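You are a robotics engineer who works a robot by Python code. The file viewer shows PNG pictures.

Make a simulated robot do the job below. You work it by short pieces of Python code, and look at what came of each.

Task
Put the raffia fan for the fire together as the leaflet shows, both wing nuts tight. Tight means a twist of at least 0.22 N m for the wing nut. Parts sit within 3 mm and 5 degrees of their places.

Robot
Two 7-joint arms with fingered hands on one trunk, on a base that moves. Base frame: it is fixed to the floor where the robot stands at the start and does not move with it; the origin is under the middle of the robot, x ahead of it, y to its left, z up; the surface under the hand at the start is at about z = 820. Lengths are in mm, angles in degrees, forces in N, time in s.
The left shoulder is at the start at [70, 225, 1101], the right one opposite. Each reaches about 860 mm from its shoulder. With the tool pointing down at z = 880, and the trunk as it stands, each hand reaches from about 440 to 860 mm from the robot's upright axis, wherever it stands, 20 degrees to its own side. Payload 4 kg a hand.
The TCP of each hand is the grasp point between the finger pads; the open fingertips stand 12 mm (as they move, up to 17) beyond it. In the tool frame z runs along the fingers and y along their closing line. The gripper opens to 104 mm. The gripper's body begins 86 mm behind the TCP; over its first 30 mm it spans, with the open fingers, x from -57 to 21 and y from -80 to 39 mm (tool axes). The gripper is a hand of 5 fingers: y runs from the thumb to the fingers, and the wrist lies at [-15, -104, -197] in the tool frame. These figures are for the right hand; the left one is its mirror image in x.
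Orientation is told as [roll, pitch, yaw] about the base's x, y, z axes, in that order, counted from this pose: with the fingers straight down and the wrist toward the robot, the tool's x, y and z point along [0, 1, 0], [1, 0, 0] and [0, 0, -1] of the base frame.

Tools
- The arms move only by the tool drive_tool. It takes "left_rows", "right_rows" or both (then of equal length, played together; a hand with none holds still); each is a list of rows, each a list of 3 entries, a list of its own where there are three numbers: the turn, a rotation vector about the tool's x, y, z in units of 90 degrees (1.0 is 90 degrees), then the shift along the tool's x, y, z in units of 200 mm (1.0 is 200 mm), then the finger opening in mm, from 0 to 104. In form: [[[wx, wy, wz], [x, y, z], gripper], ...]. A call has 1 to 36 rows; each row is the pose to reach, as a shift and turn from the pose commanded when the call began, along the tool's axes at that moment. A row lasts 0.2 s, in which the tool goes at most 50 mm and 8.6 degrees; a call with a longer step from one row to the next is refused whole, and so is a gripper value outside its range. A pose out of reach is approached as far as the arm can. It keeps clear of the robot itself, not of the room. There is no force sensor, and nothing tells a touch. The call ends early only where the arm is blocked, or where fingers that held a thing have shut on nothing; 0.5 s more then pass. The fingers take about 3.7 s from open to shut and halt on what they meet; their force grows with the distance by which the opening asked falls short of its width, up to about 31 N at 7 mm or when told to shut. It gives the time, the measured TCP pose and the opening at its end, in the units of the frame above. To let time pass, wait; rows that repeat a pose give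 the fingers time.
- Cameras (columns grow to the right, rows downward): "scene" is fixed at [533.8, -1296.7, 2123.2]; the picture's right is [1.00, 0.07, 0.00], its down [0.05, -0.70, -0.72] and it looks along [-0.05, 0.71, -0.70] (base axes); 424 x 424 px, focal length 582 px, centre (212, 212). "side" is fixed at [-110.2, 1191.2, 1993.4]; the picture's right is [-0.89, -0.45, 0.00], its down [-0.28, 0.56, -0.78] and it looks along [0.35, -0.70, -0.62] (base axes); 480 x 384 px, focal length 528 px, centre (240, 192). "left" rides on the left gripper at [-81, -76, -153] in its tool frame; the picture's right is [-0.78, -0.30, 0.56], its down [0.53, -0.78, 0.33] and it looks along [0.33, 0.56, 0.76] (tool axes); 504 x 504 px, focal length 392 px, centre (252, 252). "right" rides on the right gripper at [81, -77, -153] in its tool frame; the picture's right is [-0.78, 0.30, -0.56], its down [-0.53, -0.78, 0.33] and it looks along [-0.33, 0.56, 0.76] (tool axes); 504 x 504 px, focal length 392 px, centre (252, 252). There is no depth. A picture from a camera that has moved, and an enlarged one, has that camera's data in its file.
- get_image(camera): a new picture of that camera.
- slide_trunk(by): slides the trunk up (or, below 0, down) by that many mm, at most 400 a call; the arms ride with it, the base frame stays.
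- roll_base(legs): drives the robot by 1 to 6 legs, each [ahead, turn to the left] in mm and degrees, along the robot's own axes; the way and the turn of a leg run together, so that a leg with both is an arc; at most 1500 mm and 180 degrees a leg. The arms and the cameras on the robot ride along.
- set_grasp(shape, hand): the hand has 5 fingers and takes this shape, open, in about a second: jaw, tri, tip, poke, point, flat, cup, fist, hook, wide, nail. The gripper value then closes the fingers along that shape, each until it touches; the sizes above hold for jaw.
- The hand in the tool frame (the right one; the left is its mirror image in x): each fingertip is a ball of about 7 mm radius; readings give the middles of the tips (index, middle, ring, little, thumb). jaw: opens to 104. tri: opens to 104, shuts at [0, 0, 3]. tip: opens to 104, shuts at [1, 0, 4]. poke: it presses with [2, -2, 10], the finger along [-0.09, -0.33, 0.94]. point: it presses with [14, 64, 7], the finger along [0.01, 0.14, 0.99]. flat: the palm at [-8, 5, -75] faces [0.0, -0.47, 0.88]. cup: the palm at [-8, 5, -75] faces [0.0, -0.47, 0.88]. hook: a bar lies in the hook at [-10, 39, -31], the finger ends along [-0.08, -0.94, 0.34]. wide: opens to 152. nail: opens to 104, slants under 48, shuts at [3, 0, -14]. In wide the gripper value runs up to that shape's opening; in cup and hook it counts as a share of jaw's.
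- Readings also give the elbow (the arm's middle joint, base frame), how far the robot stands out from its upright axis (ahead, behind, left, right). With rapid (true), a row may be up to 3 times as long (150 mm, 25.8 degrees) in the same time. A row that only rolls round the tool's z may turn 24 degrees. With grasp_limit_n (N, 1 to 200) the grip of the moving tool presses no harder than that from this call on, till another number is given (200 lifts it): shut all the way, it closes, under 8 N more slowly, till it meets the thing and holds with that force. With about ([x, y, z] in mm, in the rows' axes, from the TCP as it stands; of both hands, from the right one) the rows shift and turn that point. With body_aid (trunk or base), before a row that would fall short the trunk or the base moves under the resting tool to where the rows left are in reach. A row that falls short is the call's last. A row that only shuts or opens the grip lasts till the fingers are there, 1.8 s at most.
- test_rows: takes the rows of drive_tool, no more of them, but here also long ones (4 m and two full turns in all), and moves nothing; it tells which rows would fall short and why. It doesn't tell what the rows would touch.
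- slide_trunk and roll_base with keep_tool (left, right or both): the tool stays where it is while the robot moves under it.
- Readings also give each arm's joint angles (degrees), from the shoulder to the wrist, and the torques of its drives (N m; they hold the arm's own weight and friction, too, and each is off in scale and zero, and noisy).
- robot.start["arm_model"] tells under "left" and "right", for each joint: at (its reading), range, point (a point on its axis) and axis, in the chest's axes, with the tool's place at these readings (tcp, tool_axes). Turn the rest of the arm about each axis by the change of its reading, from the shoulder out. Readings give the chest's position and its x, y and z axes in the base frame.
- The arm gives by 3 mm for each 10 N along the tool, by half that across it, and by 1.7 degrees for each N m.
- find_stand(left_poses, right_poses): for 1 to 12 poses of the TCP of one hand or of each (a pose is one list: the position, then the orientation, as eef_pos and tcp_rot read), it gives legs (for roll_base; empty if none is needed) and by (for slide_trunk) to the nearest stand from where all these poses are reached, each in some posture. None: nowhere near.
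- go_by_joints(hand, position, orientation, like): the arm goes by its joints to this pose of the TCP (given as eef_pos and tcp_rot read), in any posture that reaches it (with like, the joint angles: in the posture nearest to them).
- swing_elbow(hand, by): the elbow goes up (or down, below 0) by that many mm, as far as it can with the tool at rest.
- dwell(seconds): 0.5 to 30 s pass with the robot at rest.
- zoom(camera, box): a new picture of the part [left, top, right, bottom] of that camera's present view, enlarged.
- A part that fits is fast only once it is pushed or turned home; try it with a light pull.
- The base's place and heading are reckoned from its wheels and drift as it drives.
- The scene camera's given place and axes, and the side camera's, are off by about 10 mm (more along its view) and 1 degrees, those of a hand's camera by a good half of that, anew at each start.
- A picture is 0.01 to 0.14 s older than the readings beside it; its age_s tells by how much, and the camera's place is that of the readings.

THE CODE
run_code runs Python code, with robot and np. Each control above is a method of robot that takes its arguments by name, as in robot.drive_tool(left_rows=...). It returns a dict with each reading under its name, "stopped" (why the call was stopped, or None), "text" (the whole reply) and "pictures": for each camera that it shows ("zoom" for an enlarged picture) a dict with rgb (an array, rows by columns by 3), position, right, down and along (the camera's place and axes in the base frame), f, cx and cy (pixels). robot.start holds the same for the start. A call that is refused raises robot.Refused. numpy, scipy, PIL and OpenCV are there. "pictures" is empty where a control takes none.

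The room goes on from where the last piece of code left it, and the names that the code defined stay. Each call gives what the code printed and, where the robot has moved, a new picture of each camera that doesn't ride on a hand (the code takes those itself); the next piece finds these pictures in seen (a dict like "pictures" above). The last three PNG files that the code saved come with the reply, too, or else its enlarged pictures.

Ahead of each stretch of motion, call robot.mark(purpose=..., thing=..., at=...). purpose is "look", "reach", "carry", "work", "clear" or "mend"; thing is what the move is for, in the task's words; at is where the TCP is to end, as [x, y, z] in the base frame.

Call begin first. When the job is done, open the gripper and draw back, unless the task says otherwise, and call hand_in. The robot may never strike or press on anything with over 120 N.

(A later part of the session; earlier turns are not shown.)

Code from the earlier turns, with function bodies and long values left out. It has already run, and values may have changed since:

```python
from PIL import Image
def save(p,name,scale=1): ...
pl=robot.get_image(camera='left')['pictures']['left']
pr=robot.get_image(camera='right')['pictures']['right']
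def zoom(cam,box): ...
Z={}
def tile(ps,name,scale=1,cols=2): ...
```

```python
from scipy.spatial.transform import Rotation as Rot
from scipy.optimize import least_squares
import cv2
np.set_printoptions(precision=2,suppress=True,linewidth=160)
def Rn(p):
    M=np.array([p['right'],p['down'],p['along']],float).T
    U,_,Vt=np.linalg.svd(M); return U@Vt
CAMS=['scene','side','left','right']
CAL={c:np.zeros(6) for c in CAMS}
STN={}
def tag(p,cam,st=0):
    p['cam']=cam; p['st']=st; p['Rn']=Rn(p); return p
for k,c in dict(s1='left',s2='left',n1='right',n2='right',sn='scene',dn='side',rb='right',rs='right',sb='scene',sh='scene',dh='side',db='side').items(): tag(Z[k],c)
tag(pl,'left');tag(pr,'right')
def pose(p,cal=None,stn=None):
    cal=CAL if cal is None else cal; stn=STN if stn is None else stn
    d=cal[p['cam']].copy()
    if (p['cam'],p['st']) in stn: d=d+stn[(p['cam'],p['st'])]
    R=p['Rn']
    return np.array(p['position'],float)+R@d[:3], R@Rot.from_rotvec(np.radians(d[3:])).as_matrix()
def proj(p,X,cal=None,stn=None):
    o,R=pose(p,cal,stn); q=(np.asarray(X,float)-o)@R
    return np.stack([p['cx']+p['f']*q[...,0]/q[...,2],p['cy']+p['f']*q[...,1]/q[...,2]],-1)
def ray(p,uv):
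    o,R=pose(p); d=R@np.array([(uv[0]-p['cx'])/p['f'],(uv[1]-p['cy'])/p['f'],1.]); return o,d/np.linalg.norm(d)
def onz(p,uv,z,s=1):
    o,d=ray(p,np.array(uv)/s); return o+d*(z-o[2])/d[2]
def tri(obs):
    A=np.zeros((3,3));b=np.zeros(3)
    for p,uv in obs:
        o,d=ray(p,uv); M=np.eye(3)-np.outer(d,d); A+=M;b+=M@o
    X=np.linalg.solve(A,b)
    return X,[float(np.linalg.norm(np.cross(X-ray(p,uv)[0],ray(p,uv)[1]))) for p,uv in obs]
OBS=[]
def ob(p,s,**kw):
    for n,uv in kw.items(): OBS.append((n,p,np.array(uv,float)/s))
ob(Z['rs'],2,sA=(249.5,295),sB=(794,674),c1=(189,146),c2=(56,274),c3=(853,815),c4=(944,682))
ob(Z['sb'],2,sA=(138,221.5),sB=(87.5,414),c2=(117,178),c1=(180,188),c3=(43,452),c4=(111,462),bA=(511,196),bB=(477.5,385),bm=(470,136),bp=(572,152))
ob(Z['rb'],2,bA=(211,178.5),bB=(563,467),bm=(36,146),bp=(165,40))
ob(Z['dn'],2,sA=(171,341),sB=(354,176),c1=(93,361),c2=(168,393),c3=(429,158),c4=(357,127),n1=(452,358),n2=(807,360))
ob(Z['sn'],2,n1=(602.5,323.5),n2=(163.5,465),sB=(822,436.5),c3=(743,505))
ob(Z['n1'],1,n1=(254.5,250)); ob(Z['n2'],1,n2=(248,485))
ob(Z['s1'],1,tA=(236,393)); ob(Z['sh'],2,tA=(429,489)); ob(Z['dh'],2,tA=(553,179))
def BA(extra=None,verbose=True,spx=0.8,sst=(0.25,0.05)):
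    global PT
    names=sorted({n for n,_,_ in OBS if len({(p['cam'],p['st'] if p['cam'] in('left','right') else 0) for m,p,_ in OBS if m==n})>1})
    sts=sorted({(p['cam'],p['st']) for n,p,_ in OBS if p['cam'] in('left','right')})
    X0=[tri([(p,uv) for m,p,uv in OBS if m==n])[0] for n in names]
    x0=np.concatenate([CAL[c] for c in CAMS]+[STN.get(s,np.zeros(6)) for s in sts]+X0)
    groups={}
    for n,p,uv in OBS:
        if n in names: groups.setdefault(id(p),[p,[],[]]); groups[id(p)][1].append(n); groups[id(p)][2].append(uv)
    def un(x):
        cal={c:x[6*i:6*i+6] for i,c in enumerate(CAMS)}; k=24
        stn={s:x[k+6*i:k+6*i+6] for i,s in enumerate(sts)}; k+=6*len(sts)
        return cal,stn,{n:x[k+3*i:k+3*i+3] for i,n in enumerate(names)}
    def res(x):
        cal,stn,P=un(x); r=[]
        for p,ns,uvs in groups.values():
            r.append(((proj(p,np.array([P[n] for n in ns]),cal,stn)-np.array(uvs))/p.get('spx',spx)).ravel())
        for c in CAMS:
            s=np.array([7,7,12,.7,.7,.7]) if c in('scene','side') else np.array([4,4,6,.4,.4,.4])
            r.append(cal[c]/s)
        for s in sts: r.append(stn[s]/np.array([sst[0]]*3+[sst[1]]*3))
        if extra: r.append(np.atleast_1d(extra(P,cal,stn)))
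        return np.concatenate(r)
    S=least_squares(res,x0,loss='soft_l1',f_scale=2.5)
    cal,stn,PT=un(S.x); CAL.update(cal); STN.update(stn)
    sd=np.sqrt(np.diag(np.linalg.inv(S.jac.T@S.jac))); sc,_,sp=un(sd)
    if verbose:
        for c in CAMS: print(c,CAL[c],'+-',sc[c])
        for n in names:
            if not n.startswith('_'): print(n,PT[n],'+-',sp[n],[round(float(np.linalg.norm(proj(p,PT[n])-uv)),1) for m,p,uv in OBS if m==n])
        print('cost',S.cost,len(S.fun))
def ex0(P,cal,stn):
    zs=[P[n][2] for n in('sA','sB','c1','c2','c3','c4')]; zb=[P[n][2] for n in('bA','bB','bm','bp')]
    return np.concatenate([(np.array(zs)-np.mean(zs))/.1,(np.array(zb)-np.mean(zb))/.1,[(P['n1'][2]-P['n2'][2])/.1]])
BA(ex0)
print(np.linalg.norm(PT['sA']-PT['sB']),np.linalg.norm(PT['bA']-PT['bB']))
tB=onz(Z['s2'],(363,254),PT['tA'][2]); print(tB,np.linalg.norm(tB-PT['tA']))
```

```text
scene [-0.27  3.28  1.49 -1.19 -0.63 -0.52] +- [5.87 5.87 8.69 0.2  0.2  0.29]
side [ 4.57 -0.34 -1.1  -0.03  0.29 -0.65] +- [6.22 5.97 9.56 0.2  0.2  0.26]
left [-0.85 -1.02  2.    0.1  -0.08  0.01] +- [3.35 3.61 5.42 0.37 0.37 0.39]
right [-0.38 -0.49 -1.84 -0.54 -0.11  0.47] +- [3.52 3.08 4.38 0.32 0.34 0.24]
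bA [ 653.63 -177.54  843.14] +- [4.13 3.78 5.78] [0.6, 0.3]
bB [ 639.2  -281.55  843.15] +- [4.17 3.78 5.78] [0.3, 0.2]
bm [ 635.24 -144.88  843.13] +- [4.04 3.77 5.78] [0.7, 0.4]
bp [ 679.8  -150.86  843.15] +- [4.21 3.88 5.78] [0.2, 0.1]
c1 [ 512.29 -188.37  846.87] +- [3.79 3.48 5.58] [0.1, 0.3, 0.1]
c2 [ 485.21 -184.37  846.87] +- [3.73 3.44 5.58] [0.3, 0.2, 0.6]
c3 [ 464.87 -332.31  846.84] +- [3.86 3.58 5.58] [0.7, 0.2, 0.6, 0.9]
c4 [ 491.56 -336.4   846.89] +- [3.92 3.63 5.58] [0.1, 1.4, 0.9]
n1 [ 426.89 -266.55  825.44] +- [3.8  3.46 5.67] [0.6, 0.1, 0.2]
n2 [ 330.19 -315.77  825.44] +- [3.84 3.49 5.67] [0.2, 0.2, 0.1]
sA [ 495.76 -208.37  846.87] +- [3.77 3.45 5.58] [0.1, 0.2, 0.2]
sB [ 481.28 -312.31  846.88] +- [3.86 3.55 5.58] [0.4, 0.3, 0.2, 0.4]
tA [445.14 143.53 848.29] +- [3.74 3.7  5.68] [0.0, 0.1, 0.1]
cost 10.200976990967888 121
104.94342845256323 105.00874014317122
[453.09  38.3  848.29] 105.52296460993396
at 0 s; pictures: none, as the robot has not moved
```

```python
zb=PT['bA'][2]
ctr=PT['bB'].copy(); ax=(PT['bB']-PT['bA']); ax[2]=0; ax/=np.linalg.norm(ax); ay=np.cross([0,0,1],ax)
out=[(36,146),(165,40),(400,78),(555,104),(650,132),(740,170),(820,228),(885,290),(935,375),(961,470),(960,560),(945,660),(905,755),(840,830),(760,890),(660,940),(560,955),(470,940),(380,908),(300,855),(230,775),(160,645),(120,545),(80,360)]
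OUT=[]
for uv in out:
    X=onz(Z['rb'],uv,zb,2); OUT.append([(X-ctr)@ax,(X-ctr)@ay]); print(uv,X,np.array(OUT[-1]))
print('blade axis',np.degrees(np.arctan2(ax[1],ax[0])), 'handle axis',np.degrees(np.arctan2(*(tB-PT['tA'])[1::-1])))
def vert(p,uv,X,s=1):
    o,d=ray(p,np.array(uv)/s); t=((X[:2]-o[:2])@d[:2])/(d[:2]@d[:2]); return o+t*d
print('slat bottom',vert(Z['dn'],(168,414),PT['c2'],2))
bt=onz(Z['dn'],(218,383),839,2); print('batten corner',bt,vert(Z['dn'],(218,434),bt,2))
print('screw base',vert(Z['dh'],(553,235),PT['tA'],2),vert(Z['sh'],(429,543),PT['tA'],2))
for uv in [(372,138),(480,138)]: print('handle end',onz(Z['sh'],uv,826,2))
hc=onz(Z['dh'],(313,738),826,2); print(hc,vert(Z['dh'],(313,764),hc,2),onz(Z['dh'],(199,702),826,2))
print('handle tip',onz(Z['s2'],(485,65),826))
S0=tag(robot.start['pictures']['scene'],'scene'); D0=tag(robot.start['pictures']['side'],'side')
for uv in [(140,316),(180,132),(372,330),(296,230),(293,143),(359,234)]: print(uv,onz(S0,uv,815))
for uv in [(211,250),(298,250),(233,250),(277,250)]: print('nut',onz(Z['n1'],uv,825.4))
print('wing top',tri([(Z['n1'],(146,259)),(Z['sn'],(571/2,248/2))]),tri([(Z['n1'],(378,231)),(Z['sn'],(632/2,350/2))]))
print('wing2 top',tri([(Z['n2'],(357,392)),(Z['sn'],(227/2,462/2))]),tri([(Z['dn'],(855/2,358/2)),(Z['sn'],(97/2,413/2))]))
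```

```text
(36, 146) [ 635.02 -144.88  843.14] [-134.79  -22.91]
(165, 40) [ 679.88 -150.87  843.14] [-135.03   22.34]
(400, 78) [ 711.73 -197.8   843.14] [-92.92  60.34]
(555, 104) [ 735.04 -232.67  843.14] [-61.59  88.21]
(650, 132) [ 746.87 -257.43  843.14] [-38.69 103.34]
(740, 170) [ 755.17 -283.77  843.14] [-13.74 115.18]
(820, 228) [ 755.3  -311.51  843.14] [ 13.72 119.12]
(885, 290) [ 750.72 -336.66  843.14] [ 39.26 118.03]
(935, 375) [ 735.42 -360.97  843.14] [ 65.45 106.23]
(961, 470) [ 711.95 -379.62  843.14] [87.15 85.54]
(960, 560) [ 685.09 -389.66  843.14] [100.78  60.31]
(945, 660) [ 653.94 -396.53  843.14] [111.86  30.4 ]
(905, 755) [ 621.57 -395.83  843.14] [115.61  -1.76]
(840, 830) [ 592.47 -386.76  843.14] [110.63 -31.83]
(760, 890) [ 566.85 -373.21  843.14] [100.73 -59.07]
(660, 940) [ 542.77 -355.11  843.14] [ 86.11 -85.4 ]
(560, 955) [ 527.77 -334.87  843.14] [  68.13 -103.05]
(470, 940) [ 520.8  -314.85  843.14] [  49.25 -112.7 ]
(380, 908) [ 517.49 -293.98  843.14] [  29.04 -118.85]
(300, 855) [ 519.42 -273.54  843.14] [   8.53 -119.74]
(230, 775) [ 527.6  -252.48  843.14] [ -13.46 -114.53]
(160, 645) [ 545.53 -226.07  843.14] [ -42.08 -100.41]
(120, 545) [ 560.98 -207.94  843.14] [-62.17 -87.59]
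(80, 360) [ 594.37 -179.23  843.14] [-95.19 -58.47]
blade axis -97.89762207253402 handle axis -85.67594130198336
slat bottom [ 485.25 -184.35  839.15]
batten corner [ 478.47 -205.33  839.  ] [ 477.77 -205.63  819.62]
screw base [445.18 143.55 828.02] [445.4  143.54 828.65]
handle end [416.2  321.87 826.  ]
handle end [447.64 324.39 826.  ]
[417.07 319.9  826.  ] [417.29 320.04 816.62] [447.14 322.66 826.  ]
handle tip [470.81   9.76 826.  ]
(140, 316) [ 267.14 -422.41  815.  ]
(180, 132) [278.09 379.2  815.  ]
(372, 330) [ 880.33 -416.78  815.  ]
(296, 230) [688.85 -74.36 815.  ]
(293, 143) [686.38 348.16 815.  ]
(359, 234) [878.69 -75.64 815.  ]
nut [ 424.28 -260.66  825.4 ]
nut [ 429.51 -272.58  825.4 ]
nut [ 425.58 -263.63  825.4 ]
nut [ 428.23 -269.66  825.4 ]
wing top (array([ 418.23, -252.18,  834.9 ]), [0.05401641506876105, 0.05401641506869798]) (array([ 435.42, -281.22,  834.96]), [0.24715131999277365, 0.24715131999277593])
wing2 top (array([ 345.87, -321.83,  835.96]), [0.20825350392777772, 0.20825350392780298]) (array([ 314.14, -310.25,  835.81]), [0.4172527548124621, 0.41725275481262986])
at 0 s; pictures: none, as the robot has not moved
```

```python
from PIL import ImageDraw
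R0=np.array([[0,1,0],[1,0,0],[0,0,-1.]]).T
def RT(rpy): return Rot.from_euler('xyz',rpy,degrees=True).as_matrix()@R0
def rpy_of(R): return Rot.from_matrix(R@R0.T).as_euler('xyz',degrees=True)
LAST=dict(robot.start); ST=0
def tcp(h,r=None):
    r=r or LAST; return np.array(r[h+'_eef_pos'],float),RT(r[h+'_tcp_rot'])
def tips(h,r=None):
    r=r or LAST; p,R=tcp(h,r); return p+np.array(r[h+'_fingertips'])@R.T
def img(cam): return tag(robot.get_image(camera=cam)['pictures'][cam],cam,ST if cam in('left','right') else 0)
_full={}
def full(cam):
    if (cam,ST) not in _full: _full[(cam,ST)]=img(cam)
    return _full[(cam,ST)]
def zat(cam,X,mag=6):
    f=full(cam); u,v=proj(f,X); H,W=f['rgb'].shape[:2]; w,h=W/mag,H/mag
    l=min(max(u-w/2,0),W-w); t=min(max(v-h/2,0),H-h)
    return tag(zoom(cam,[l,t,l+w,t+h]),cam,ST if cam in('left','right') else 0)
def draw(p,pts=(),balls=(),lines=(),scale=1,col=(0,255,255)):
    im=Image.fromarray(np.asarray(p['rgb']).astype(np.uint8))
    if scale!=1: im=im.resize((int(im.width*scale),int(im.height*scale)),Image.LANCZOS)
    d=ImageDraw.Draw(im); o,R=pose(p)
    for X in pts:
        u,v=proj(p,X)*scale-.5; d.line([u-4,v,u+4,v],fill=col); d.line([u,v-4,u,v+4],fill=col)
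    L=list(lines)
    for X,r in balls:
        a=X-o; a/=np.linalg.norm(a); e1=np.cross(a,[.3,.2,1]); e1/=np.linalg.norm(e1); e2=np.cross(a,e1)
        L.append([X+r*(np.cos(t)*e1+np.sin(t)*e2) for t in np.linspace(0,2*np.pi,40)])
    for l in L: d.line([tuple(q) for q in proj(p,np.array(l))*scale-.5],fill=col)
    return np.array(im)
F={}
for h in('left','right'):
    T=tips(h); F[h,'i']=zat(h,T[0],5); F[h,'t']=zat(h,T[4],5)
tile([draw(F[h,k],balls=[(t,7) for t in tips(h)]) for h in('left','right') for k in 'it'],'a.png')
for h in('left','right'):
    for c in('scene','side'): F[h,c]=zat(c,tcp(h)[0]+[0,0,25],5)
tile([draw(F[h,'scene'],balls=[(t,7) for t in tips(h)],scale=1.8) for h in('left','right')],'b.png')
tile([draw(F[h,'side'],balls=[(t,7) for t in tips(h)],scale=1.6) for h in('left','right')],'c.png')
```

```text
at 0 s; pictures: a.png, b.png, c.png
```

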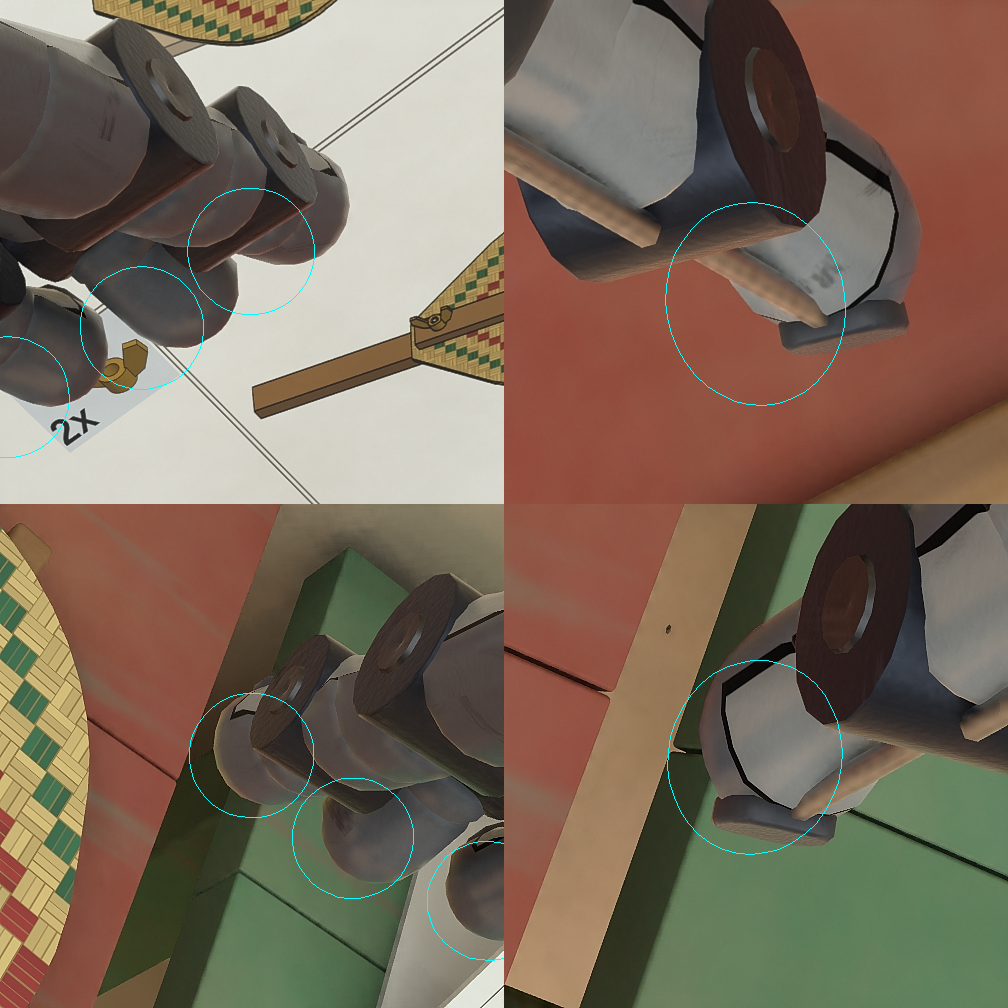

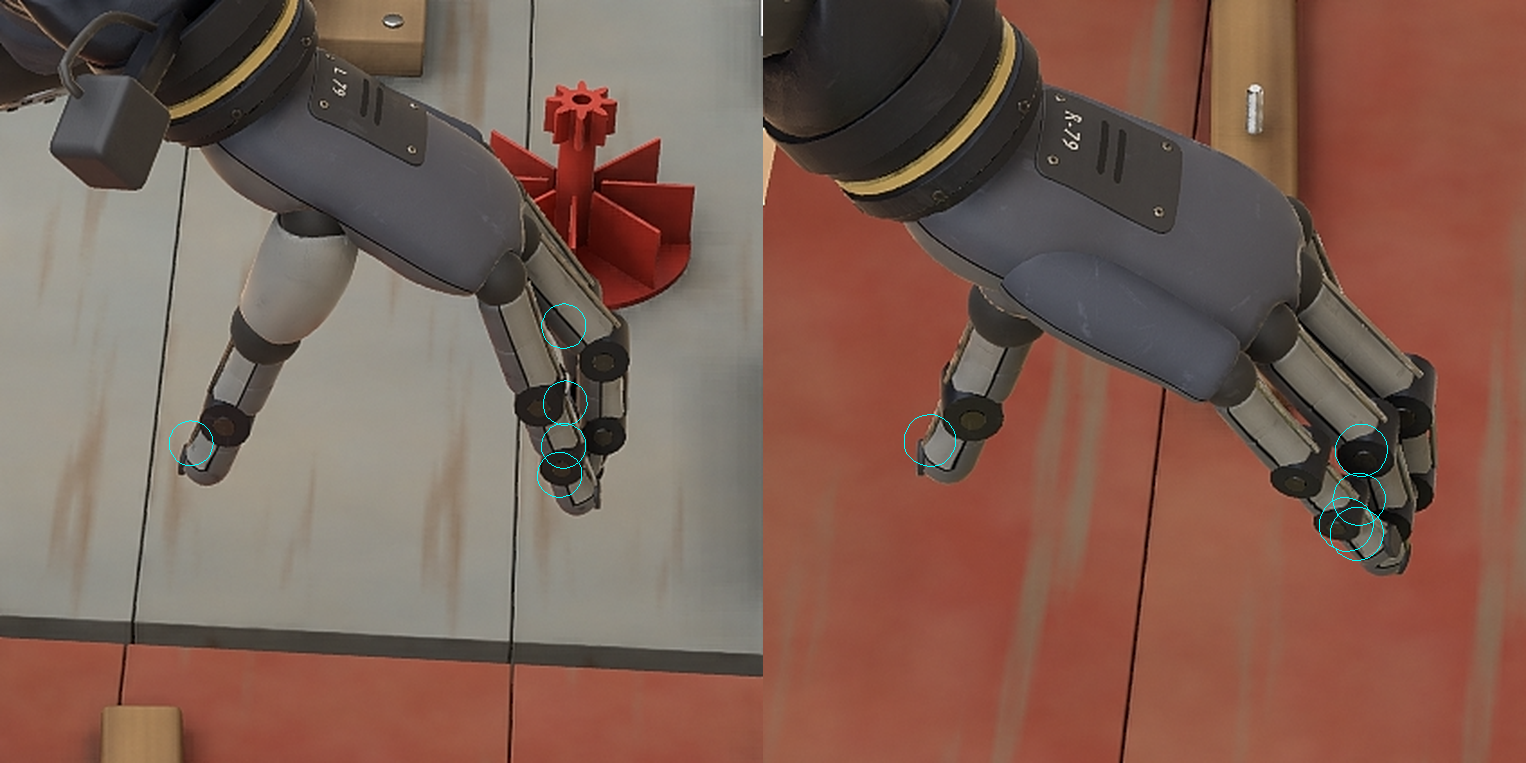

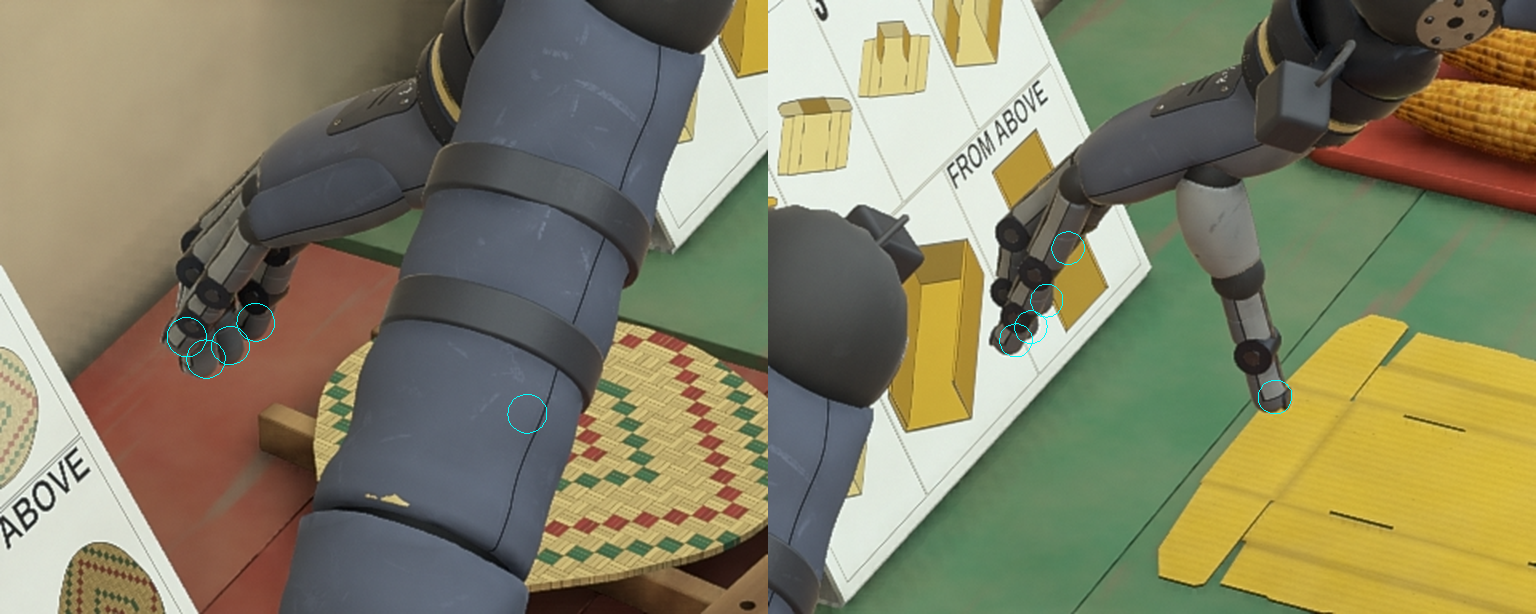

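```python
KN=[]
def kn(p,s,X,uv,sig=0.8): KN.append((p,np.array(X,float),np.array(uv,float)/s,sig))
TL,TR=tips('left'),tips('right')
kn(F['left','i'],1,TL[0],(289,205));kn(F['left','i'],1,TL[1],(180,289));kn(F['left','t'],1,TL[4],(325,240))
kn(F['right','i'],1,TR[0],(274,240));kn(F['right','i'],1,TR[1],(380,321));kn(F['right','t'],1,TR[4],(284,229))
kn(F['left','scene'],1.8,TL[4],(206,464));kn(F['left','scene'],1.8,TL[0],(577,494))
kn(F['right','scene'],1.8,TR[4],(183,459));kn(F['right','scene'],1.8,TR[3],(622,552))
kn(F['right','side'],1.6,TR[4],(505,395));kn(F['right','side'],1.6,TR[0],(240,337))
kn(F['left','side'],1.6,TL[3],(184,331));kn(F['left','side'],1.6,TL[0],(255,320));kn(F['left','side'],1.6,TL[2],(203,354))
def exk(P,cal,stn):
    return np.concatenate([(proj(p,X,cal,stn)-uv)*np.linalg.norm(X-p['position'])/p['f']/s for p,X,uv,s in KN])
def ex1(P,cal,stn): return np.concatenate([ex0(P,cal,stn),exk(P,cal,stn)])
BA(ex1); print(exk(PT,CAL,STN))
tB=onz(Z['s2'],(363,254),PT['tA'][2]); print(tB,np.linalg.norm(tB-PT['tA']))
CMD={h:tcp(h) for h in('left','right')}; GR={'left':104.,'right':104.}
def mkrows(h,path,base=None):
    p0,Rr=base or CMD[h]
    return [[list(map(float,Rot.from_matrix(Rr.T@R).as_rotvec(degrees=True)/90)),list(map(float,Rr.T@(np.array(p)-p0)/200)),float(g)] for p,R,g in path]
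L=[([660,-140,900],RT([0,0,-8]),70),([660,-140,845],RT([0,0,-8]),70),([447,180,860],RT([0,0,4]),70)]
Rr=[([622,-400,900],RT([0,0,-8]),70),([622,-400,845],RT([0,0,-8]),70),([466,-85,860],RT([0,0,4]),70)]
print(robot.test_rows(left_rows=mkrows('left',L),right_rows=mkrows('right',Rr))['text'])
```

```text
scene [-11.78   2.31  10.99  -0.99  -0.4   -0.51] +- [4.1  3.88 4.24 0.15 0.15 0.13]
side [-0.5   1.66 -0.73 -0.02  0.52 -0.62] +- [4.47 4.11 5.07 0.14 0.16 0.13]
left [-6.27  2.77  2.19 -0.18  0.16  0.25] +- [1.07 1.02 1.37 0.23 0.26 0.24]
right [-0.63  0.44 -5.97 -0.52 -0.77  0.75] +- [1.07 0.99 1.02 0.19 0.23 0.14]
bA [ 647.54 -171.41  846.98] +- [1.11 0.94 1.39] [0.4, 0.2]
bB [ 632.61 -274.93  846.98] +- [1.18 0.94 1.39] [0.1, 0.1]
bm [ 629.46 -138.8   846.97] +- [1.03 0.96 1.39] [0.6, 0.4]
bp [ 673.74 -144.79  846.98] +- [1.16 1.01 1.39] [0.3, 0.2]
c1 [ 506.89 -182.28  850.81] +- [0.86 0.76 1.08] [0.2, 0.5, 0.1]
c2 [ 479.95 -178.28  850.81] +- [0.82 0.75 1.08] [0.3, 0.1, 0.7]
c3 [ 459.3  -325.51  850.78] +- [0.89 0.9  1.08] [1.0, 0.4, 0.5, 1.1]
c4 [ 485.82 -329.49  850.83] +- [0.93 0.93 1.09] [0.1, 1.2, 1.0]
n1 [ 421.63 -259.96  829.54] +- [0.89 0.83 1.23] [0.6, 0.2, 0.2]
n2 [ 325.41 -308.96  829.54] +- [0.95 0.95 1.23] [0.2, 0.3, 0.1]
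sA [ 490.39 -202.23  850.81] +- [0.84 0.75 1.08] [0.2, 0.4, 0.3]
sB [ 475.67 -305.63  850.82] +- [0.89 0.86 1.08] [0.3, 0.2, 0.2, 0.4]
tA [440.89 149.13 852.78] +- [0.92 0.94 1.3 ] [0.0, 0.2, 0.3]
cost 33.1778013604018 151
[ 0.41  0.4   0.19 -0.44 -0.96  0.08  0.1   0.86 -0.77  0.89  0.45 -1.48  0.34 -0.99  0.16 -0.19  1.3   1.7  -4.62 -1.09 -1.19 -0.76  1.88 -0.04  0.24  0.89
 -0.81 -0.8   0.28  0.47]
[448.61  44.55 852.78] 104.86786480150214
right hand would fall short: row 3 (row 3: joint 1, 2 at its end (1 is at the shoulder); short by 17.0 mm and 0.0 degrees; another posture of the arm reaches the last pose; with body_aid the robot looks for a place from which the rows are in reach)
left fingertips at the last pose, as now bent (base frame): [[505.0, 178.0, 857.0], [505.0, 195.0, 856.0], [505.0, 212.0, 860.0], [501.0, 226.0, 879.0], [388.0, 175.0, 858.0]]
right fingertips at the last pose, as now bent (base frame): [[524.0, -75.0, 858.0], [526.0, -92.0, 857.0], [528.0, -109.0, 861.0], [527.0, -124.0, 880.0], [408.0, -89.0, 859.0]]
at 0 s; pictures: scene, side
```

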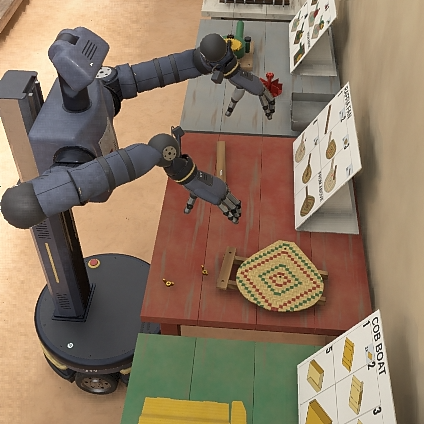

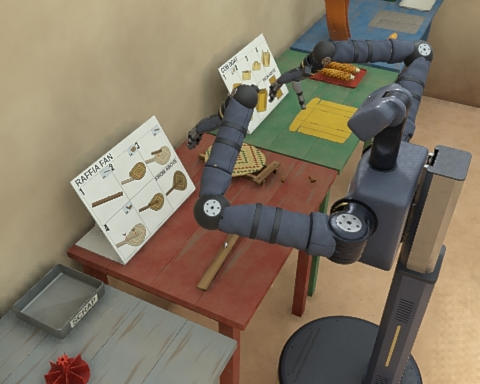

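```python
AM=robot.start['arm_model']
def fk(h,q,pts=False):
    m=AM[h]; R=np.eye(3); t=np.zeros(3); P=[]
    for i in range(7):
        a=np.array(m['axis'][i]); a=a/np.linalg.norm(a); c=np.array(m['point'][i])
        P.append(R@c+t)
        th=np.radians(q[i]-m['at'][i]); K=np.array([[0,-a[2],a[1]],[a[2],0,-a[0]],[-a[1],a[0],0]])
        Ri=np.eye(3)+np.sin(th)*K+(1-np.cos(th))*K@K
        t=t+R@(c-Ri@c); R=R@Ri
    out=(R@np.array(m['tcp'])+t,R@np.array(m['tool_axes']).T)
    return out+(np.array(P),) if pts else out
def ik(h,p,R,q0,chest=(0,0,1101.5,0),w=0.02):
    Rc=Rot.from_euler('z',chest[3],degrees=True).as_matrix(); pc=Rc.T@(np.array(p)-chest[:3]); Rt=Rc.T@R
    lo,hi=np.array(AM[h]['range']).T; mid=(lo+hi)/2; half=(hi-lo)/2
    def res(q):
        a,B=fk(h,q)
        return np.concatenate([a-pc,3*Rot.from_matrix(B@Rt.T).as_rotvec(degrees=True),w*(q-q0)*.3,2*((q-mid)/half)**4])
    S=least_squares(res,np.clip(q0,lo+.1,hi-.1),bounds=(lo,hi),max_nfev=60)
    return S.x,np.linalg.norm(S.fun[:6]),np.min(half-abs(S.x-mid)),Rc@fk(h,S.x,True)[2][3]+chest[:3]
for ch in [(0,0,1101.5,0),(0,0,1200,0),(0,0,1280,0),(-60,0,1180,-10)]:
    print(ch)
    for h,P in(('left',L),('right',Rr)):
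        q=np.array(LAST[h+'_joint angles'])
        for p,R,g in P:
            q,e,m,el=ik(h,p,R,q,ch); print(h,p,q.round(0),round(e,1),round(m),el.round(0))
print(robot.find_stand(left_poses=[[655,-140,845,0,0,-8],[440,180,860,0,0,4]],right_poses=[[617,-395,845,0,0,-8],[458,-78,860,0,0,4]]))
```

```text
(0, 0, 1101.5, 0)
left [660, -140, 900] [ 87.  -9. -86.  52.  55. -70.  58.] 0.0 14 [ 392.  151. 1089.]
left [660, -140, 845] [ 82. -10. -87.  51.  50. -67.  59.] 0.0 13 [ 388.  149. 1056.]
left [447, 180, 860] [ 84.  56. -94. 136.  45. -83.  87.] 0.0 8 [ 268.  489. 1080.]
right [622, -400, 900] [-49. 129.  27.  90.  87. -33.  48.] 0.0 17 [ 245. -474. 1229.]
right [622, -400, 845] [-56. 132.  24.  89.  80. -26.  57.] 0.0 10 [ 266. -466. 1214.]
right [466, -85, 860] [-66. 147.  55. 128.  52. -62. 104.] 7.8 0 [ 335. -391. 1207.]
(0, 0, 1200, 0)
left [660, -140, 900] [ 76. -11. -86.  48.  44. -64.  59.] 0.0 12 [ 381.  143. 1124.]
left [660, -140, 845] [ 71. -13. -86.  41.  40. -58.  58.] 0.0 10 [ 369.  129. 1096.]
left [447, 180, 860] [ 58.  54. -85. 130.  25. -80.  84.] 0.0 14 [ 247.  482. 1091.]
right [622, -400, 900] [-61. 134.  22.  87.  71. -21.  67.] 0.0 5 [ 285. -457. 1296.]
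right [622, -400, 845] [-66. 147.   7.  84.  28.  -8. 125.] 2.3 0 [ 332. -403. 1295.]
right [466, -85, 860] [-66. 147.  37. 126.  32. -43. 118.] 51.6 0 [ 335. -395. 1301.]
(0, 0, 1280, 0)
left [660, -140, 900] [ 68. -15. -86.  36.  38. -55.  57.] 0.1 8 [ 361.  119. 1164.]
left [660, -140, 845] [ 63. -23. -86.  18.  38. -44.  53.] 0.4 0 [ 335.   78. 1149.]
left [447, 180, 860] [ 38.  50. -76. 120.  13. -74.  80.] 0.0 24 [ 214.  467. 1106.]
right [622, -400, 900] [ 35.  48. -35.  81.  40. -57.  28.] 0.0 58 [ 212. -464. 1102.]
right [622, -400, 845] [ 33.  46. -38.  74.  38. -50.  28.] 0.0 65 [ 214. -452. 1088.]
right [466, -85, 860] [ 30.  32. -64. 113.   9. -79.  63.] 0.0 31 [ 224. -384. 1035.]
(-60, 0, 1180, -10)
left [660, -140, 900] [ 78.  -1. -81.  44.  46. -63.  54.] 0.0 22 [ 362.  129. 1114.]
left [660, -140, 845] [ 73.  -3. -82.  38.  43. -57.  54.] 0.0 20 [ 352.  116. 1089.]
left [447, 180, 860] [ 59.  66. -80. 128.  31. -76.  83.] 0.0 16 [ 230.  474. 1102.]
right [622, -400, 900] [-66. 147.  31.  78.  82. -16.  58.] 49.0 0 [ 201. -448. 1279.]
right [622, -400, 845] [-66. 147.  25.  82.  56. -11.  86.] 80.0 0 [ 200. -450. 1278.]
right [466, -85, 860] [-66. 147.  44. 118.  37. -30. 104.] 103.3 0 [ 202. -445. 1283.]
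{'stopped': None, 'text': 'legs: [[0.0, -45.0], [106.1, 0.0], [0.0, 45.0]]\nby: 100.0', 'legs': [[0.0, -45.0], [106.1, 0.0], [0.0, 45.0]], 'by': 100.0, 'pictures': {}}
at 0 s; pictures: scene, side
```

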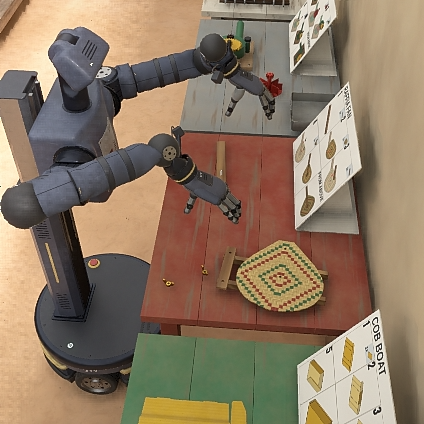

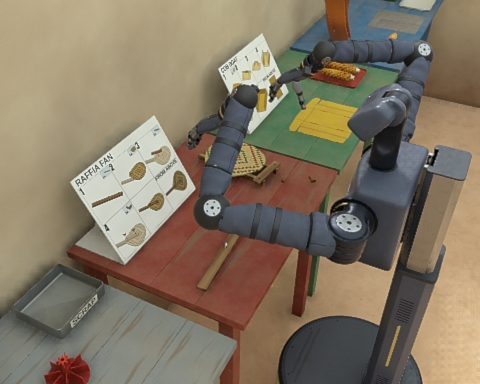

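```python
def Rz(a): return Rot.from_euler('z',a,degrees=True).as_matrix()
def bframe(A,B):
    u=np.array(B,float)-A; u[2]=0; u/=np.linalg.norm(u); return np.array(B,float),np.array([u,np.cross([0,0,1],u),[0,0,1]]).T
Bo,BR=bframe(PT['bA'],PT['bB'])
OUT=np.array([(onz(Z['rb'],uv,Bo[2],2)-Bo)@BR for uv in out]); print(OUT[:,:2].T)
def handpose(h,ti,tt,Pi,Pt,roll):
    # tool pose (blade frame) that puts index tip ti on Pi and thumb tip tt on Pt
    R=Rz(90)@RT([roll,0,0]); a=R@(ti-tt); b=Pi-Pt
    R=Rz(np.degrees(np.arctan2(b[1],b[0])-np.arctan2(a[1],a[0])))@R
    return (Pi+Pt)/2-R@(ti+tt)/2,R
GL=handpose('left',np.array([-6,40,3.5]),np.array([0.5,-40.5,3]),np.array([-126,40,-4.]),np.array([-126,-40,-4.]),-15)
GRt=handpose('right',np.array([6,58.3,2.8]),np.array([0,-58.6,2.5]),np.array([108.5,58.5,-4.]),np.array([108.5,-58.5,-4.]),15)
Ho,HR=bframe(PT['tA'],tB); Ho[2]-=10
def W(G,o,R,du=0,dz=0): return o+R@(G[0]+[du,0,dz]),R@G[1]
for ch in [(0,0,1101.5,0),(0,0,1170,0),(0,0,1230,0)]:
    print(ch)
    for h,G,q0 in(('left',GL,[80,0,-85,60,45,-65,58]),('right',GRt,[50,45,-55,85,45,-60,30])):
        q=np.array(q0,float)
        for o,R in((Bo,BR),(Ho,HR)):
            p,Rw=W(G,o,R); q,e,m,el=ik(h,p,Rw,q,ch); print(h,p,rpy_of(Rw),q.round(0),round(e,1),round(m),el.round(0))
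    for nm,X,yaws in(('A',PT['tA'],range(-30,181,30)),('B',tB,range(-30,181,30)),('n1',PT['n1'],[31]),('n2',PT['n2'],[70]),('slat',(PT['sA']+PT['sB'])/2,[-8]),('slat2',(PT['tA']+tB)/2,[4])):
        q=np.array([50,30,-70,110,10,-80,60.]); s=''
        for y in yaws:
            q,e,m,el=ik('right',X,RT([0,0,y]),q,ch); s+=f' {y}:({e:.0f},{m:.0f})'
        print(nm,s)
```

```text
[[-134.22 -134.65  -92.79  -61.72  -39.03  -14.33   12.86   38.15   64.12   85.7    99.34  110.49  114.44  109.75  100.17   85.9    68.22   49.57   29.55
     9.18  -12.72  -41.3   -61.38  -94.49]
 [ -22.74   22.2    59.76   87.24  102.09  113.68  117.45  116.26  104.52   84.07   59.17   29.67   -2.05  -31.73  -58.64  -84.69 -102.17 -111.77 -117.9
  -118.82 -113.69  -99.7   -86.99  -58.08]]
(0, 0, 1101.5, 0)
left [ 651.07 -146.75  845.4 ] [-15.     0.    -3.66] [ 78.  -2. -84.  61.  48. -61.  72.] 0.0 21 [ 392.  192. 1036.]
left [439.05 173.7  841.2 ] [-15.     0.     8.77] [ 64.  64. -79. 138.  37. -73.  92.] 0.0 6 [ 217.  513. 1033.]
right [ 616.58 -385.86  844.76] [ 15.     0.   -11.08] [ 50.  63. -47.  89.  65. -57.  37.] 0.0 55 [ 203. -512. 1007.]
right [456.82 -67.23 840.56] [15.    0.    1.34] [ 65.  44. -79. 130.  37. -78.  89.] 0.0 14 [ 299. -440.  999.]
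A  -30:(0,6) 0:(0,16) 30:(0,26) 60:(0,32) 90:(0,32) 120:(0,26) 150:(0,16) 180:(0,3)
B  -30:(0,22) 0:(0,29) 30:(0,26) 60:(0,30) 90:(0,41) 120:(0,41) 150:(0,28) 180:(0,16)
n1  31:(0,12)
n2  70:(0,14)
slat  -8:(0,15)
slat2  4:(0,26)
(0, 0, 1170, 0)
left [ 651.07 -146.75  845.4 ] [-15.     0.    -3.66] [ 71.  -4. -84.  56.  42. -56.  71.] 0.0 19 [ 380.  183. 1063.]
left [439.05 173.7  841.2 ] [-15.     0.     8.77] [ 46.  61. -73. 133.  24. -69.  91.] 0.0 11 [ 200.  505. 1053.]
right [ 616.58 -385.86  844.76] [ 15.     0.   -11.08] [ 43.  60. -47.  85.  61. -49.  36.] 0.0 59 [ 200. -504. 1049.]
right [456.82 -67.23 840.56] [15.    0.    1.34] [ 45.  41. -70. 125.  24. -76.  81.] 0.0 19 [ 260. -429.  993.]
A  -30:(0,6) 0:(0,16) 30:(0,26) 60:(0,32) 90:(0,31) 120:(0,25) 150:(0,14) 180:(0,0)
B  -30:(0,19) 0:(0,28) 30:(0,29) 60:(0,34) 90:(0,44) 120:(0,41) 150:(0,30) 180:(0,19)
n1  31:(0,17)
n2  70:(0,19)
slat  -8:(0,19)
slat2  4:(0,26)
(0, 0, 1230, 0)
left [ 651.07 -146.75  845.4 ] [-15.     0.    -3.66] [ 65.  -7. -84.  48.  38. -49.  70.] 0.0 16 [ 365.  167. 1094.]
left [439.05 173.7  841.2 ] [-15.     0.     8.77] [ 33.  58. -69. 126.  15. -63.  89.] 0.0 18 [ 182.  494. 1073.]
right [ 616.58 -385.86  844.76] [ 15.     0.   -11.08] [ 38.  56. -47.  80.  58. -43.  34.] 0.0 64 [ 201. -490. 1083.]
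right [456.82 -67.23 840.56] [15.    0.    1.34] [ 29.  37. -60. 119.  15. -71.  72.] 0.0 25 [ 212. -409.  995.]
A  -30:(0,7) 0:(0,17) 30:(0,27) 60:(0,32) 90:(0,30) 120:(0,23) 150:(0,12) 180:(7,0)
B  -30:(0,16) 0:(0,27) 30:(0,34) 60:(0,39) 90:(0,46) 120:(0,40) 150:(0,30) 180:(0,20)
n1  31:(0,24)
n2  70:(0,26)
slat  -8:(0,25)
slat2  4:(0,25)
at 0 s; pictures: none, as the robot has not moved
```

```python
from scipy.spatial.transform import Slerp
HIST={0:LAST}
def upd(r,show=True):
    global LAST,ST
    LAST={k:v for k,v in r.items() if k!='pictures'}; ST+=1; HIST[ST]=LAST
    if show:
        print('t',r['t'],'stopped',r['stopped'],'chest',r['chest position'],'ST',ST)
        for h in('left','right'):
            print(h,r[h+'_eef_pos'],r[h+'_tcp_rot'],'gap',r[h+'_finger_gap'],'err',tcp(h)[0]-CMD[h][0],Rot.from_matrix(tcp(h)[1]@CMD[h][1].T).as_rotvec(degrees=True),'q',np.round(r[h+'_joint angles']))
    return r
robot.mark(purpose='reach',thing='fan blade',at=[615,-400,950])
r=upd(robot.slide_trunk(by=110,keep_tool='both'))
for h in('left','right'): CMD[h]=tcp(h)
p,R=W(GRt,Bo,BR,du=14,dz=110)
r=robot.go_by_joints(hand='right',position=list(map(float,p)),orientation=list(map(float,rpy_of(R))),like=[50,58,-50,88,60,-55,35])
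CMD['right']=(p,R); upd(r); print(r['text'])
save(full('right'),'a.png',2); save(full('left'),'b.png',2)
```

```text
t 2.2 stopped None chest [0.5, -0.6, 1210.0] ST 1
left [521.5, 71.4, 1132.9] [0.0, 0.0, 0.0] gap 103.9 err [ 0.  -0.9 -2.4] [0. 0. 0.] q [  84.   27.  -60.  112.   56. -108.   69.]
right [444.1, -308.0, 1115.3] [0.1, 0.1, 0.0] gap 103.7 err [-0.3  0.5 -1.4] [ 0.1  0.  -0. ] q [ -4. 119.  12. 130.  87. -52.  55.]
t 4.7 stopped None chest [-0.3, -0.4, 1210.0] ST 2
left [521.2, 72.2, 1134.5] [0.0, 0.0, 0.0] gap 103.9 err [-0.3  0.8  1.6] [0. 0. 0.] q [  84.   27.  -60.  112.   56. -108.   69.]
right [614.9, -399.5, 953.9] [14.9, -0.2, -11.1] gap 103.7 err [ 0.32  0.22 -0.86] [-0.14 -0.18 -0.02] q [ 48.  64. -45.  89.  66. -57.  35.]
t: 4.7
left_eef_pos: [521.2, 72.2, 1134.5]
left_tcp_rot: [0.0, 0.0, 0.0]
left_finger_gap: 103.9
left_shape: jaw
left_fingertips: [[-6.1, 57.9, 3.0], [10.6, 59.0, 3.8], [27.9, 58.9, -0.4], [42.9, 57.0, -19.3], [0.8, -59.1, 2.5]]
left_joint angles: [84.2, 26.9, -60.3, 111.7, 56.3, -108.2, 69.1]
left_joint torques: [16.99, -0.77, 5.96, -0.15, -0.6, 0.42, 0.08]
left_elbow: [371.6, 359.3, 1190.3]
right_eef_pos: [614.9, -399.5, 953.9]
right_tcp_rot: [14.9, -0.2, -11.1]
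right_finger_gap: 103.7
right_shape: jaw
right_fingertips: [[6.1, 58.3, 2.7], [-10.6, 58.6, 4.5], [-27.8, 58.9, -0.1], [-42.8, 56.5, -19.0], [0.2, -58.2, 2.6]]
right_joint angles: [48.1, 63.7, -44.6, 88.6, 65.6, -56.8, 34.7]
right_joint torques: [12.61, 6.69, 6.95, 1.94, -0.18, 0.76, -0.11]
right_elbow: [199.1, -513.1, 1116.5]
trunk travel left (down, up): [-706.0, 234.0]
robot x, y, heading: [0.6, -3.5, 0.1]
stands out: [687.0, 270.0, 432.0, 586.0]
chest position: [-0.3, -0.4, 1210.0]
chest axes: [[1.0, 0.0001, 0.0], [-0.0001, 1.0, 0.0002], [0.0, -0.0002, 1.0]]
at 5 s; pictures: scene, side, a.png, b.png
```

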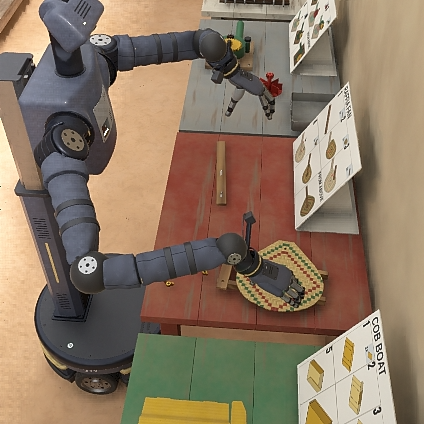

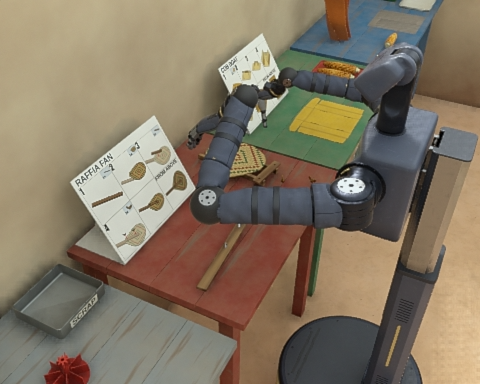

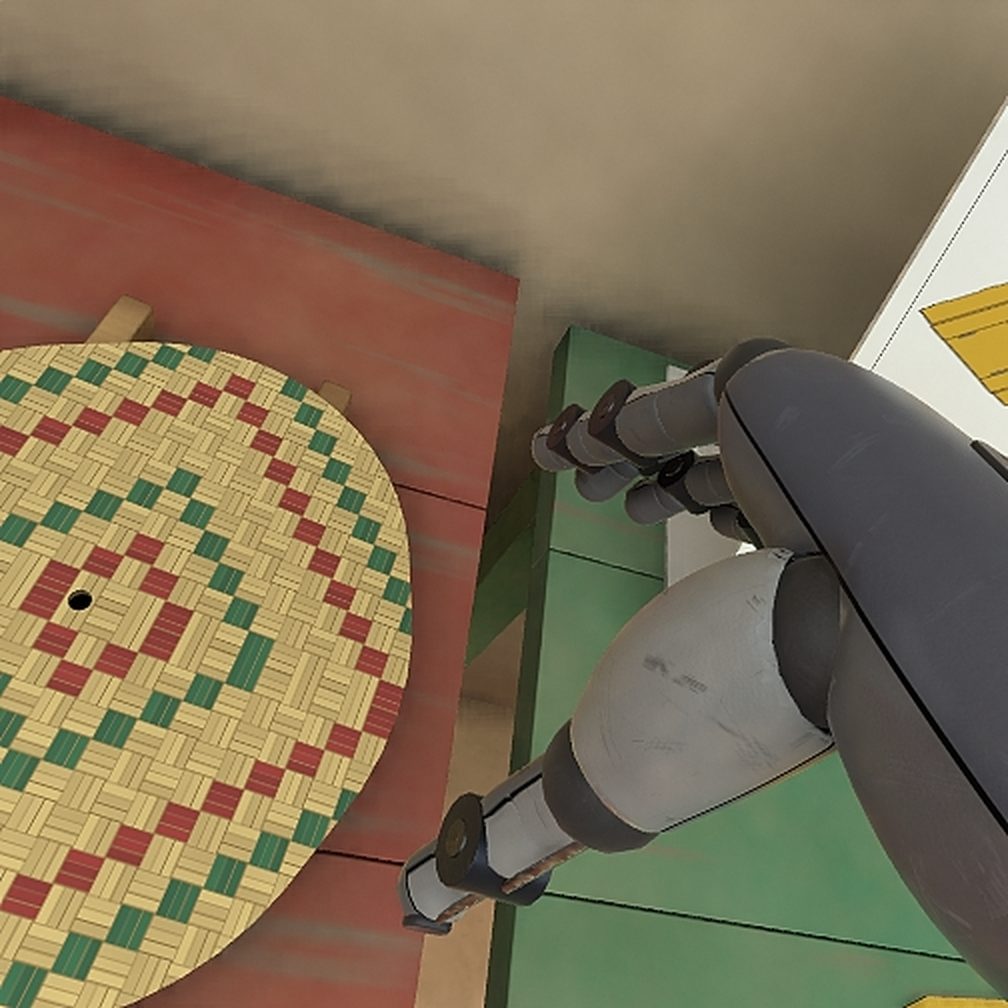

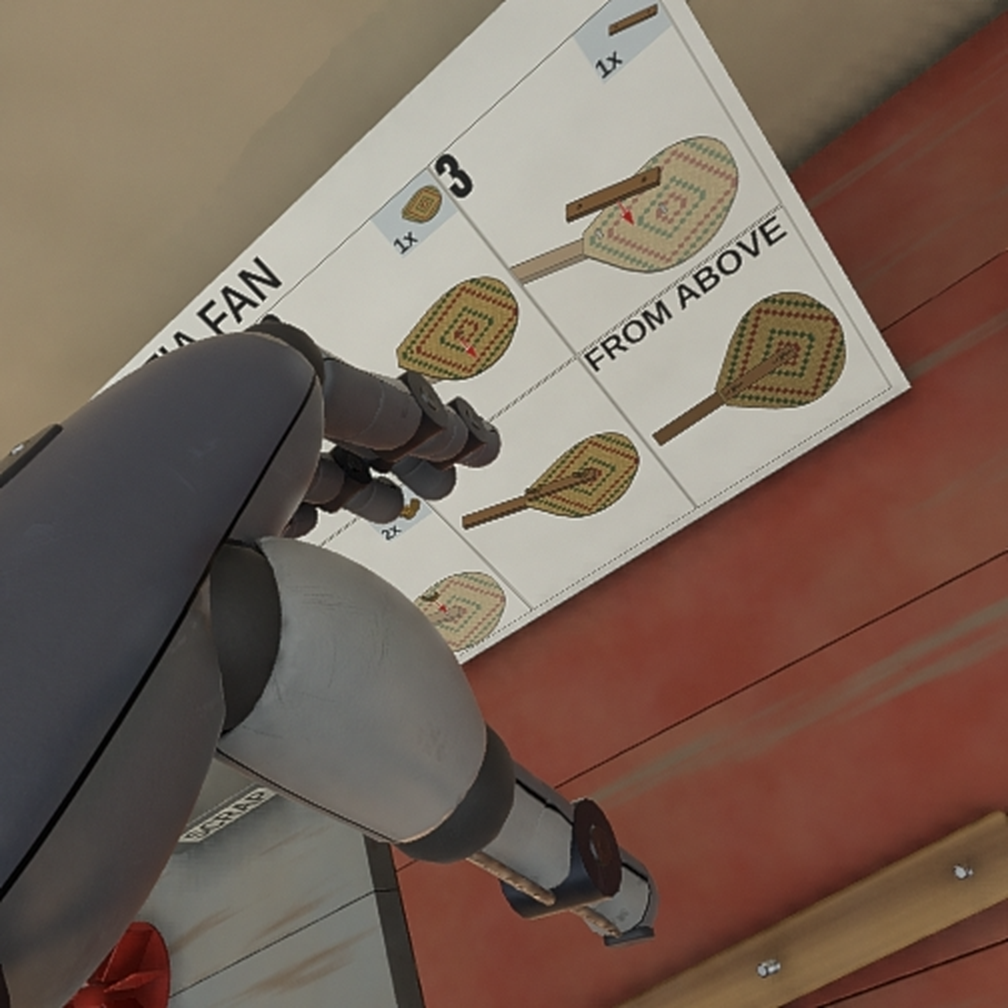

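```python
def rect(p,o,R,ur,vr,res=0.2):
    us=np.arange(ur[0],ur[1]+1e-6,res); vs=np.arange(vr[0],vr[1]+1e-6,res)
    U,V=np.meshgrid(us,vs,indexing='ij'); X=o+U[...,None]*R[:,0]+V[...,None]*R[:,1]
    uv=(proj(p,X)-.5).astype(np.float32); im=np.asarray(p['rgb']).astype(np.uint8)
    H,Wd=im.shape[:2]; ok=(uv[...,0]>0)&(uv[...,0]<Wd-1)&(uv[...,1]>0)&(uv[...,1]<H-1)
    s=res*p['f']/np.linalg.norm(o-p['position'])
    if s>1.2: im=cv2.GaussianBlur(im,(0,0),s*.4)
    return cv2.remap(im,uv[...,0],uv[...,1],cv2.INTER_CUBIC),ok
def subpk(c):
    i,j=np.unravel_index(np.argmax(c),c.shape)
    if i in(0,c.shape[0]-1) or j in(0,c.shape[1]-1): return None
    f=lambda a,b,d:(a-d)/(2*(a-2*b+d))
    return i+f(c[i-1,j],c[i,j],c[i+1,j]),j+f(c[i,j-1],c[i,j],c[i,j+1]),c[i,j]
def match(pref,Xref,Rref,p,X,R,half=9,srch=4,res=0.25,blur=1.5):
    a,ok=rect(pref,Xref,Rref,(-half,half),(-half,half),res)
    b,ok2=rect(p,X,R,(-half-srch,half+srch),(-half-srch,half+srch),res)
    if not ok.all() or ok2.mean()<.97: return None
    a=cv2.GaussianBlur(a.astype(np.float32),(0,0),blur);b=cv2.GaussianBlur(b.astype(np.float32),(0,0),blur)
    k=subpk(cv2.matchTemplate(b,a,cv2.TM_CCOEFF_NORMED))
    if k is None: return None
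    d=np.array(k[:2])*res-srch
    return proj(p,X+R[:,:2]@d),k[2],d
# blade pattern points, defined as pixels of the reference picture
GRID={}
for u in range(-120,101,20):
    for v in range(-100,101,20):
        if cv2.pointPolygonTest(OUT[:,:2].astype(np.float32),(u,v),True)>13 and min(np.hypot(u,v),np.hypot(u+105,v))>14:
            GRID[f'_g{u}_{v}']=proj(Z['rb'],Bo+BR@[u,v,0])
def gpos(n): return onz(Z['rb'],GRID[n],PT['bA'][2])
for n in GRID: OBS.append((n,Z['rb'],GRID[n]))
def addgrid(p,thr=.85,maxn=14,add=True):
    got=[]
    for n in GRID:
        X=gpos(n); m=match(Z['rb'],X,BR,p,X,BR)
        if m and m[1]>thr: got.append((n,m))
    D=np.array([m[2] for n,m in got]); print(p['cam'],len(got),D.mean(0),D.std(0))
    got=[g for g in got if all(int(k)%40==0 for k in g[0][2:].split('_'))] if len(got)>maxn else got
    if add:
        for n,m in got: OBS.append((n,p,m[0]))
addgrid(Z['sb']); addgrid(Z['db']); f=full('right'); f['spx']=.4; addgrid(f)
Z['sh2']=zat('scene',(PT['tA']+tB)/2); Z['dh2']=zat('side',(PT['tA']+tB)/2)
Z['rB']=zat('right',PT['bB'])
Image.fromarray(draw(Z['sh2'],pts=[PT['tA'],tB],scale=2.5)).save('a.png');Image.fromarray(draw(Z['dh2'],pts=[PT['tA'],tB],scale=2.5)).save('b.png');Image.fromarray(draw(Z['rB'],pts=[PT['bB']],scale=2)).save('c.png')
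```

```text
scene 81 [0.12 0.23] [0.21 0.28]
side 29 [-0.11  0.36] [0.22 0.24]
right 44 [2.29 2.03] [0.09 0.22]
at 5 s; pictures: a.png, b.png, c.png
```

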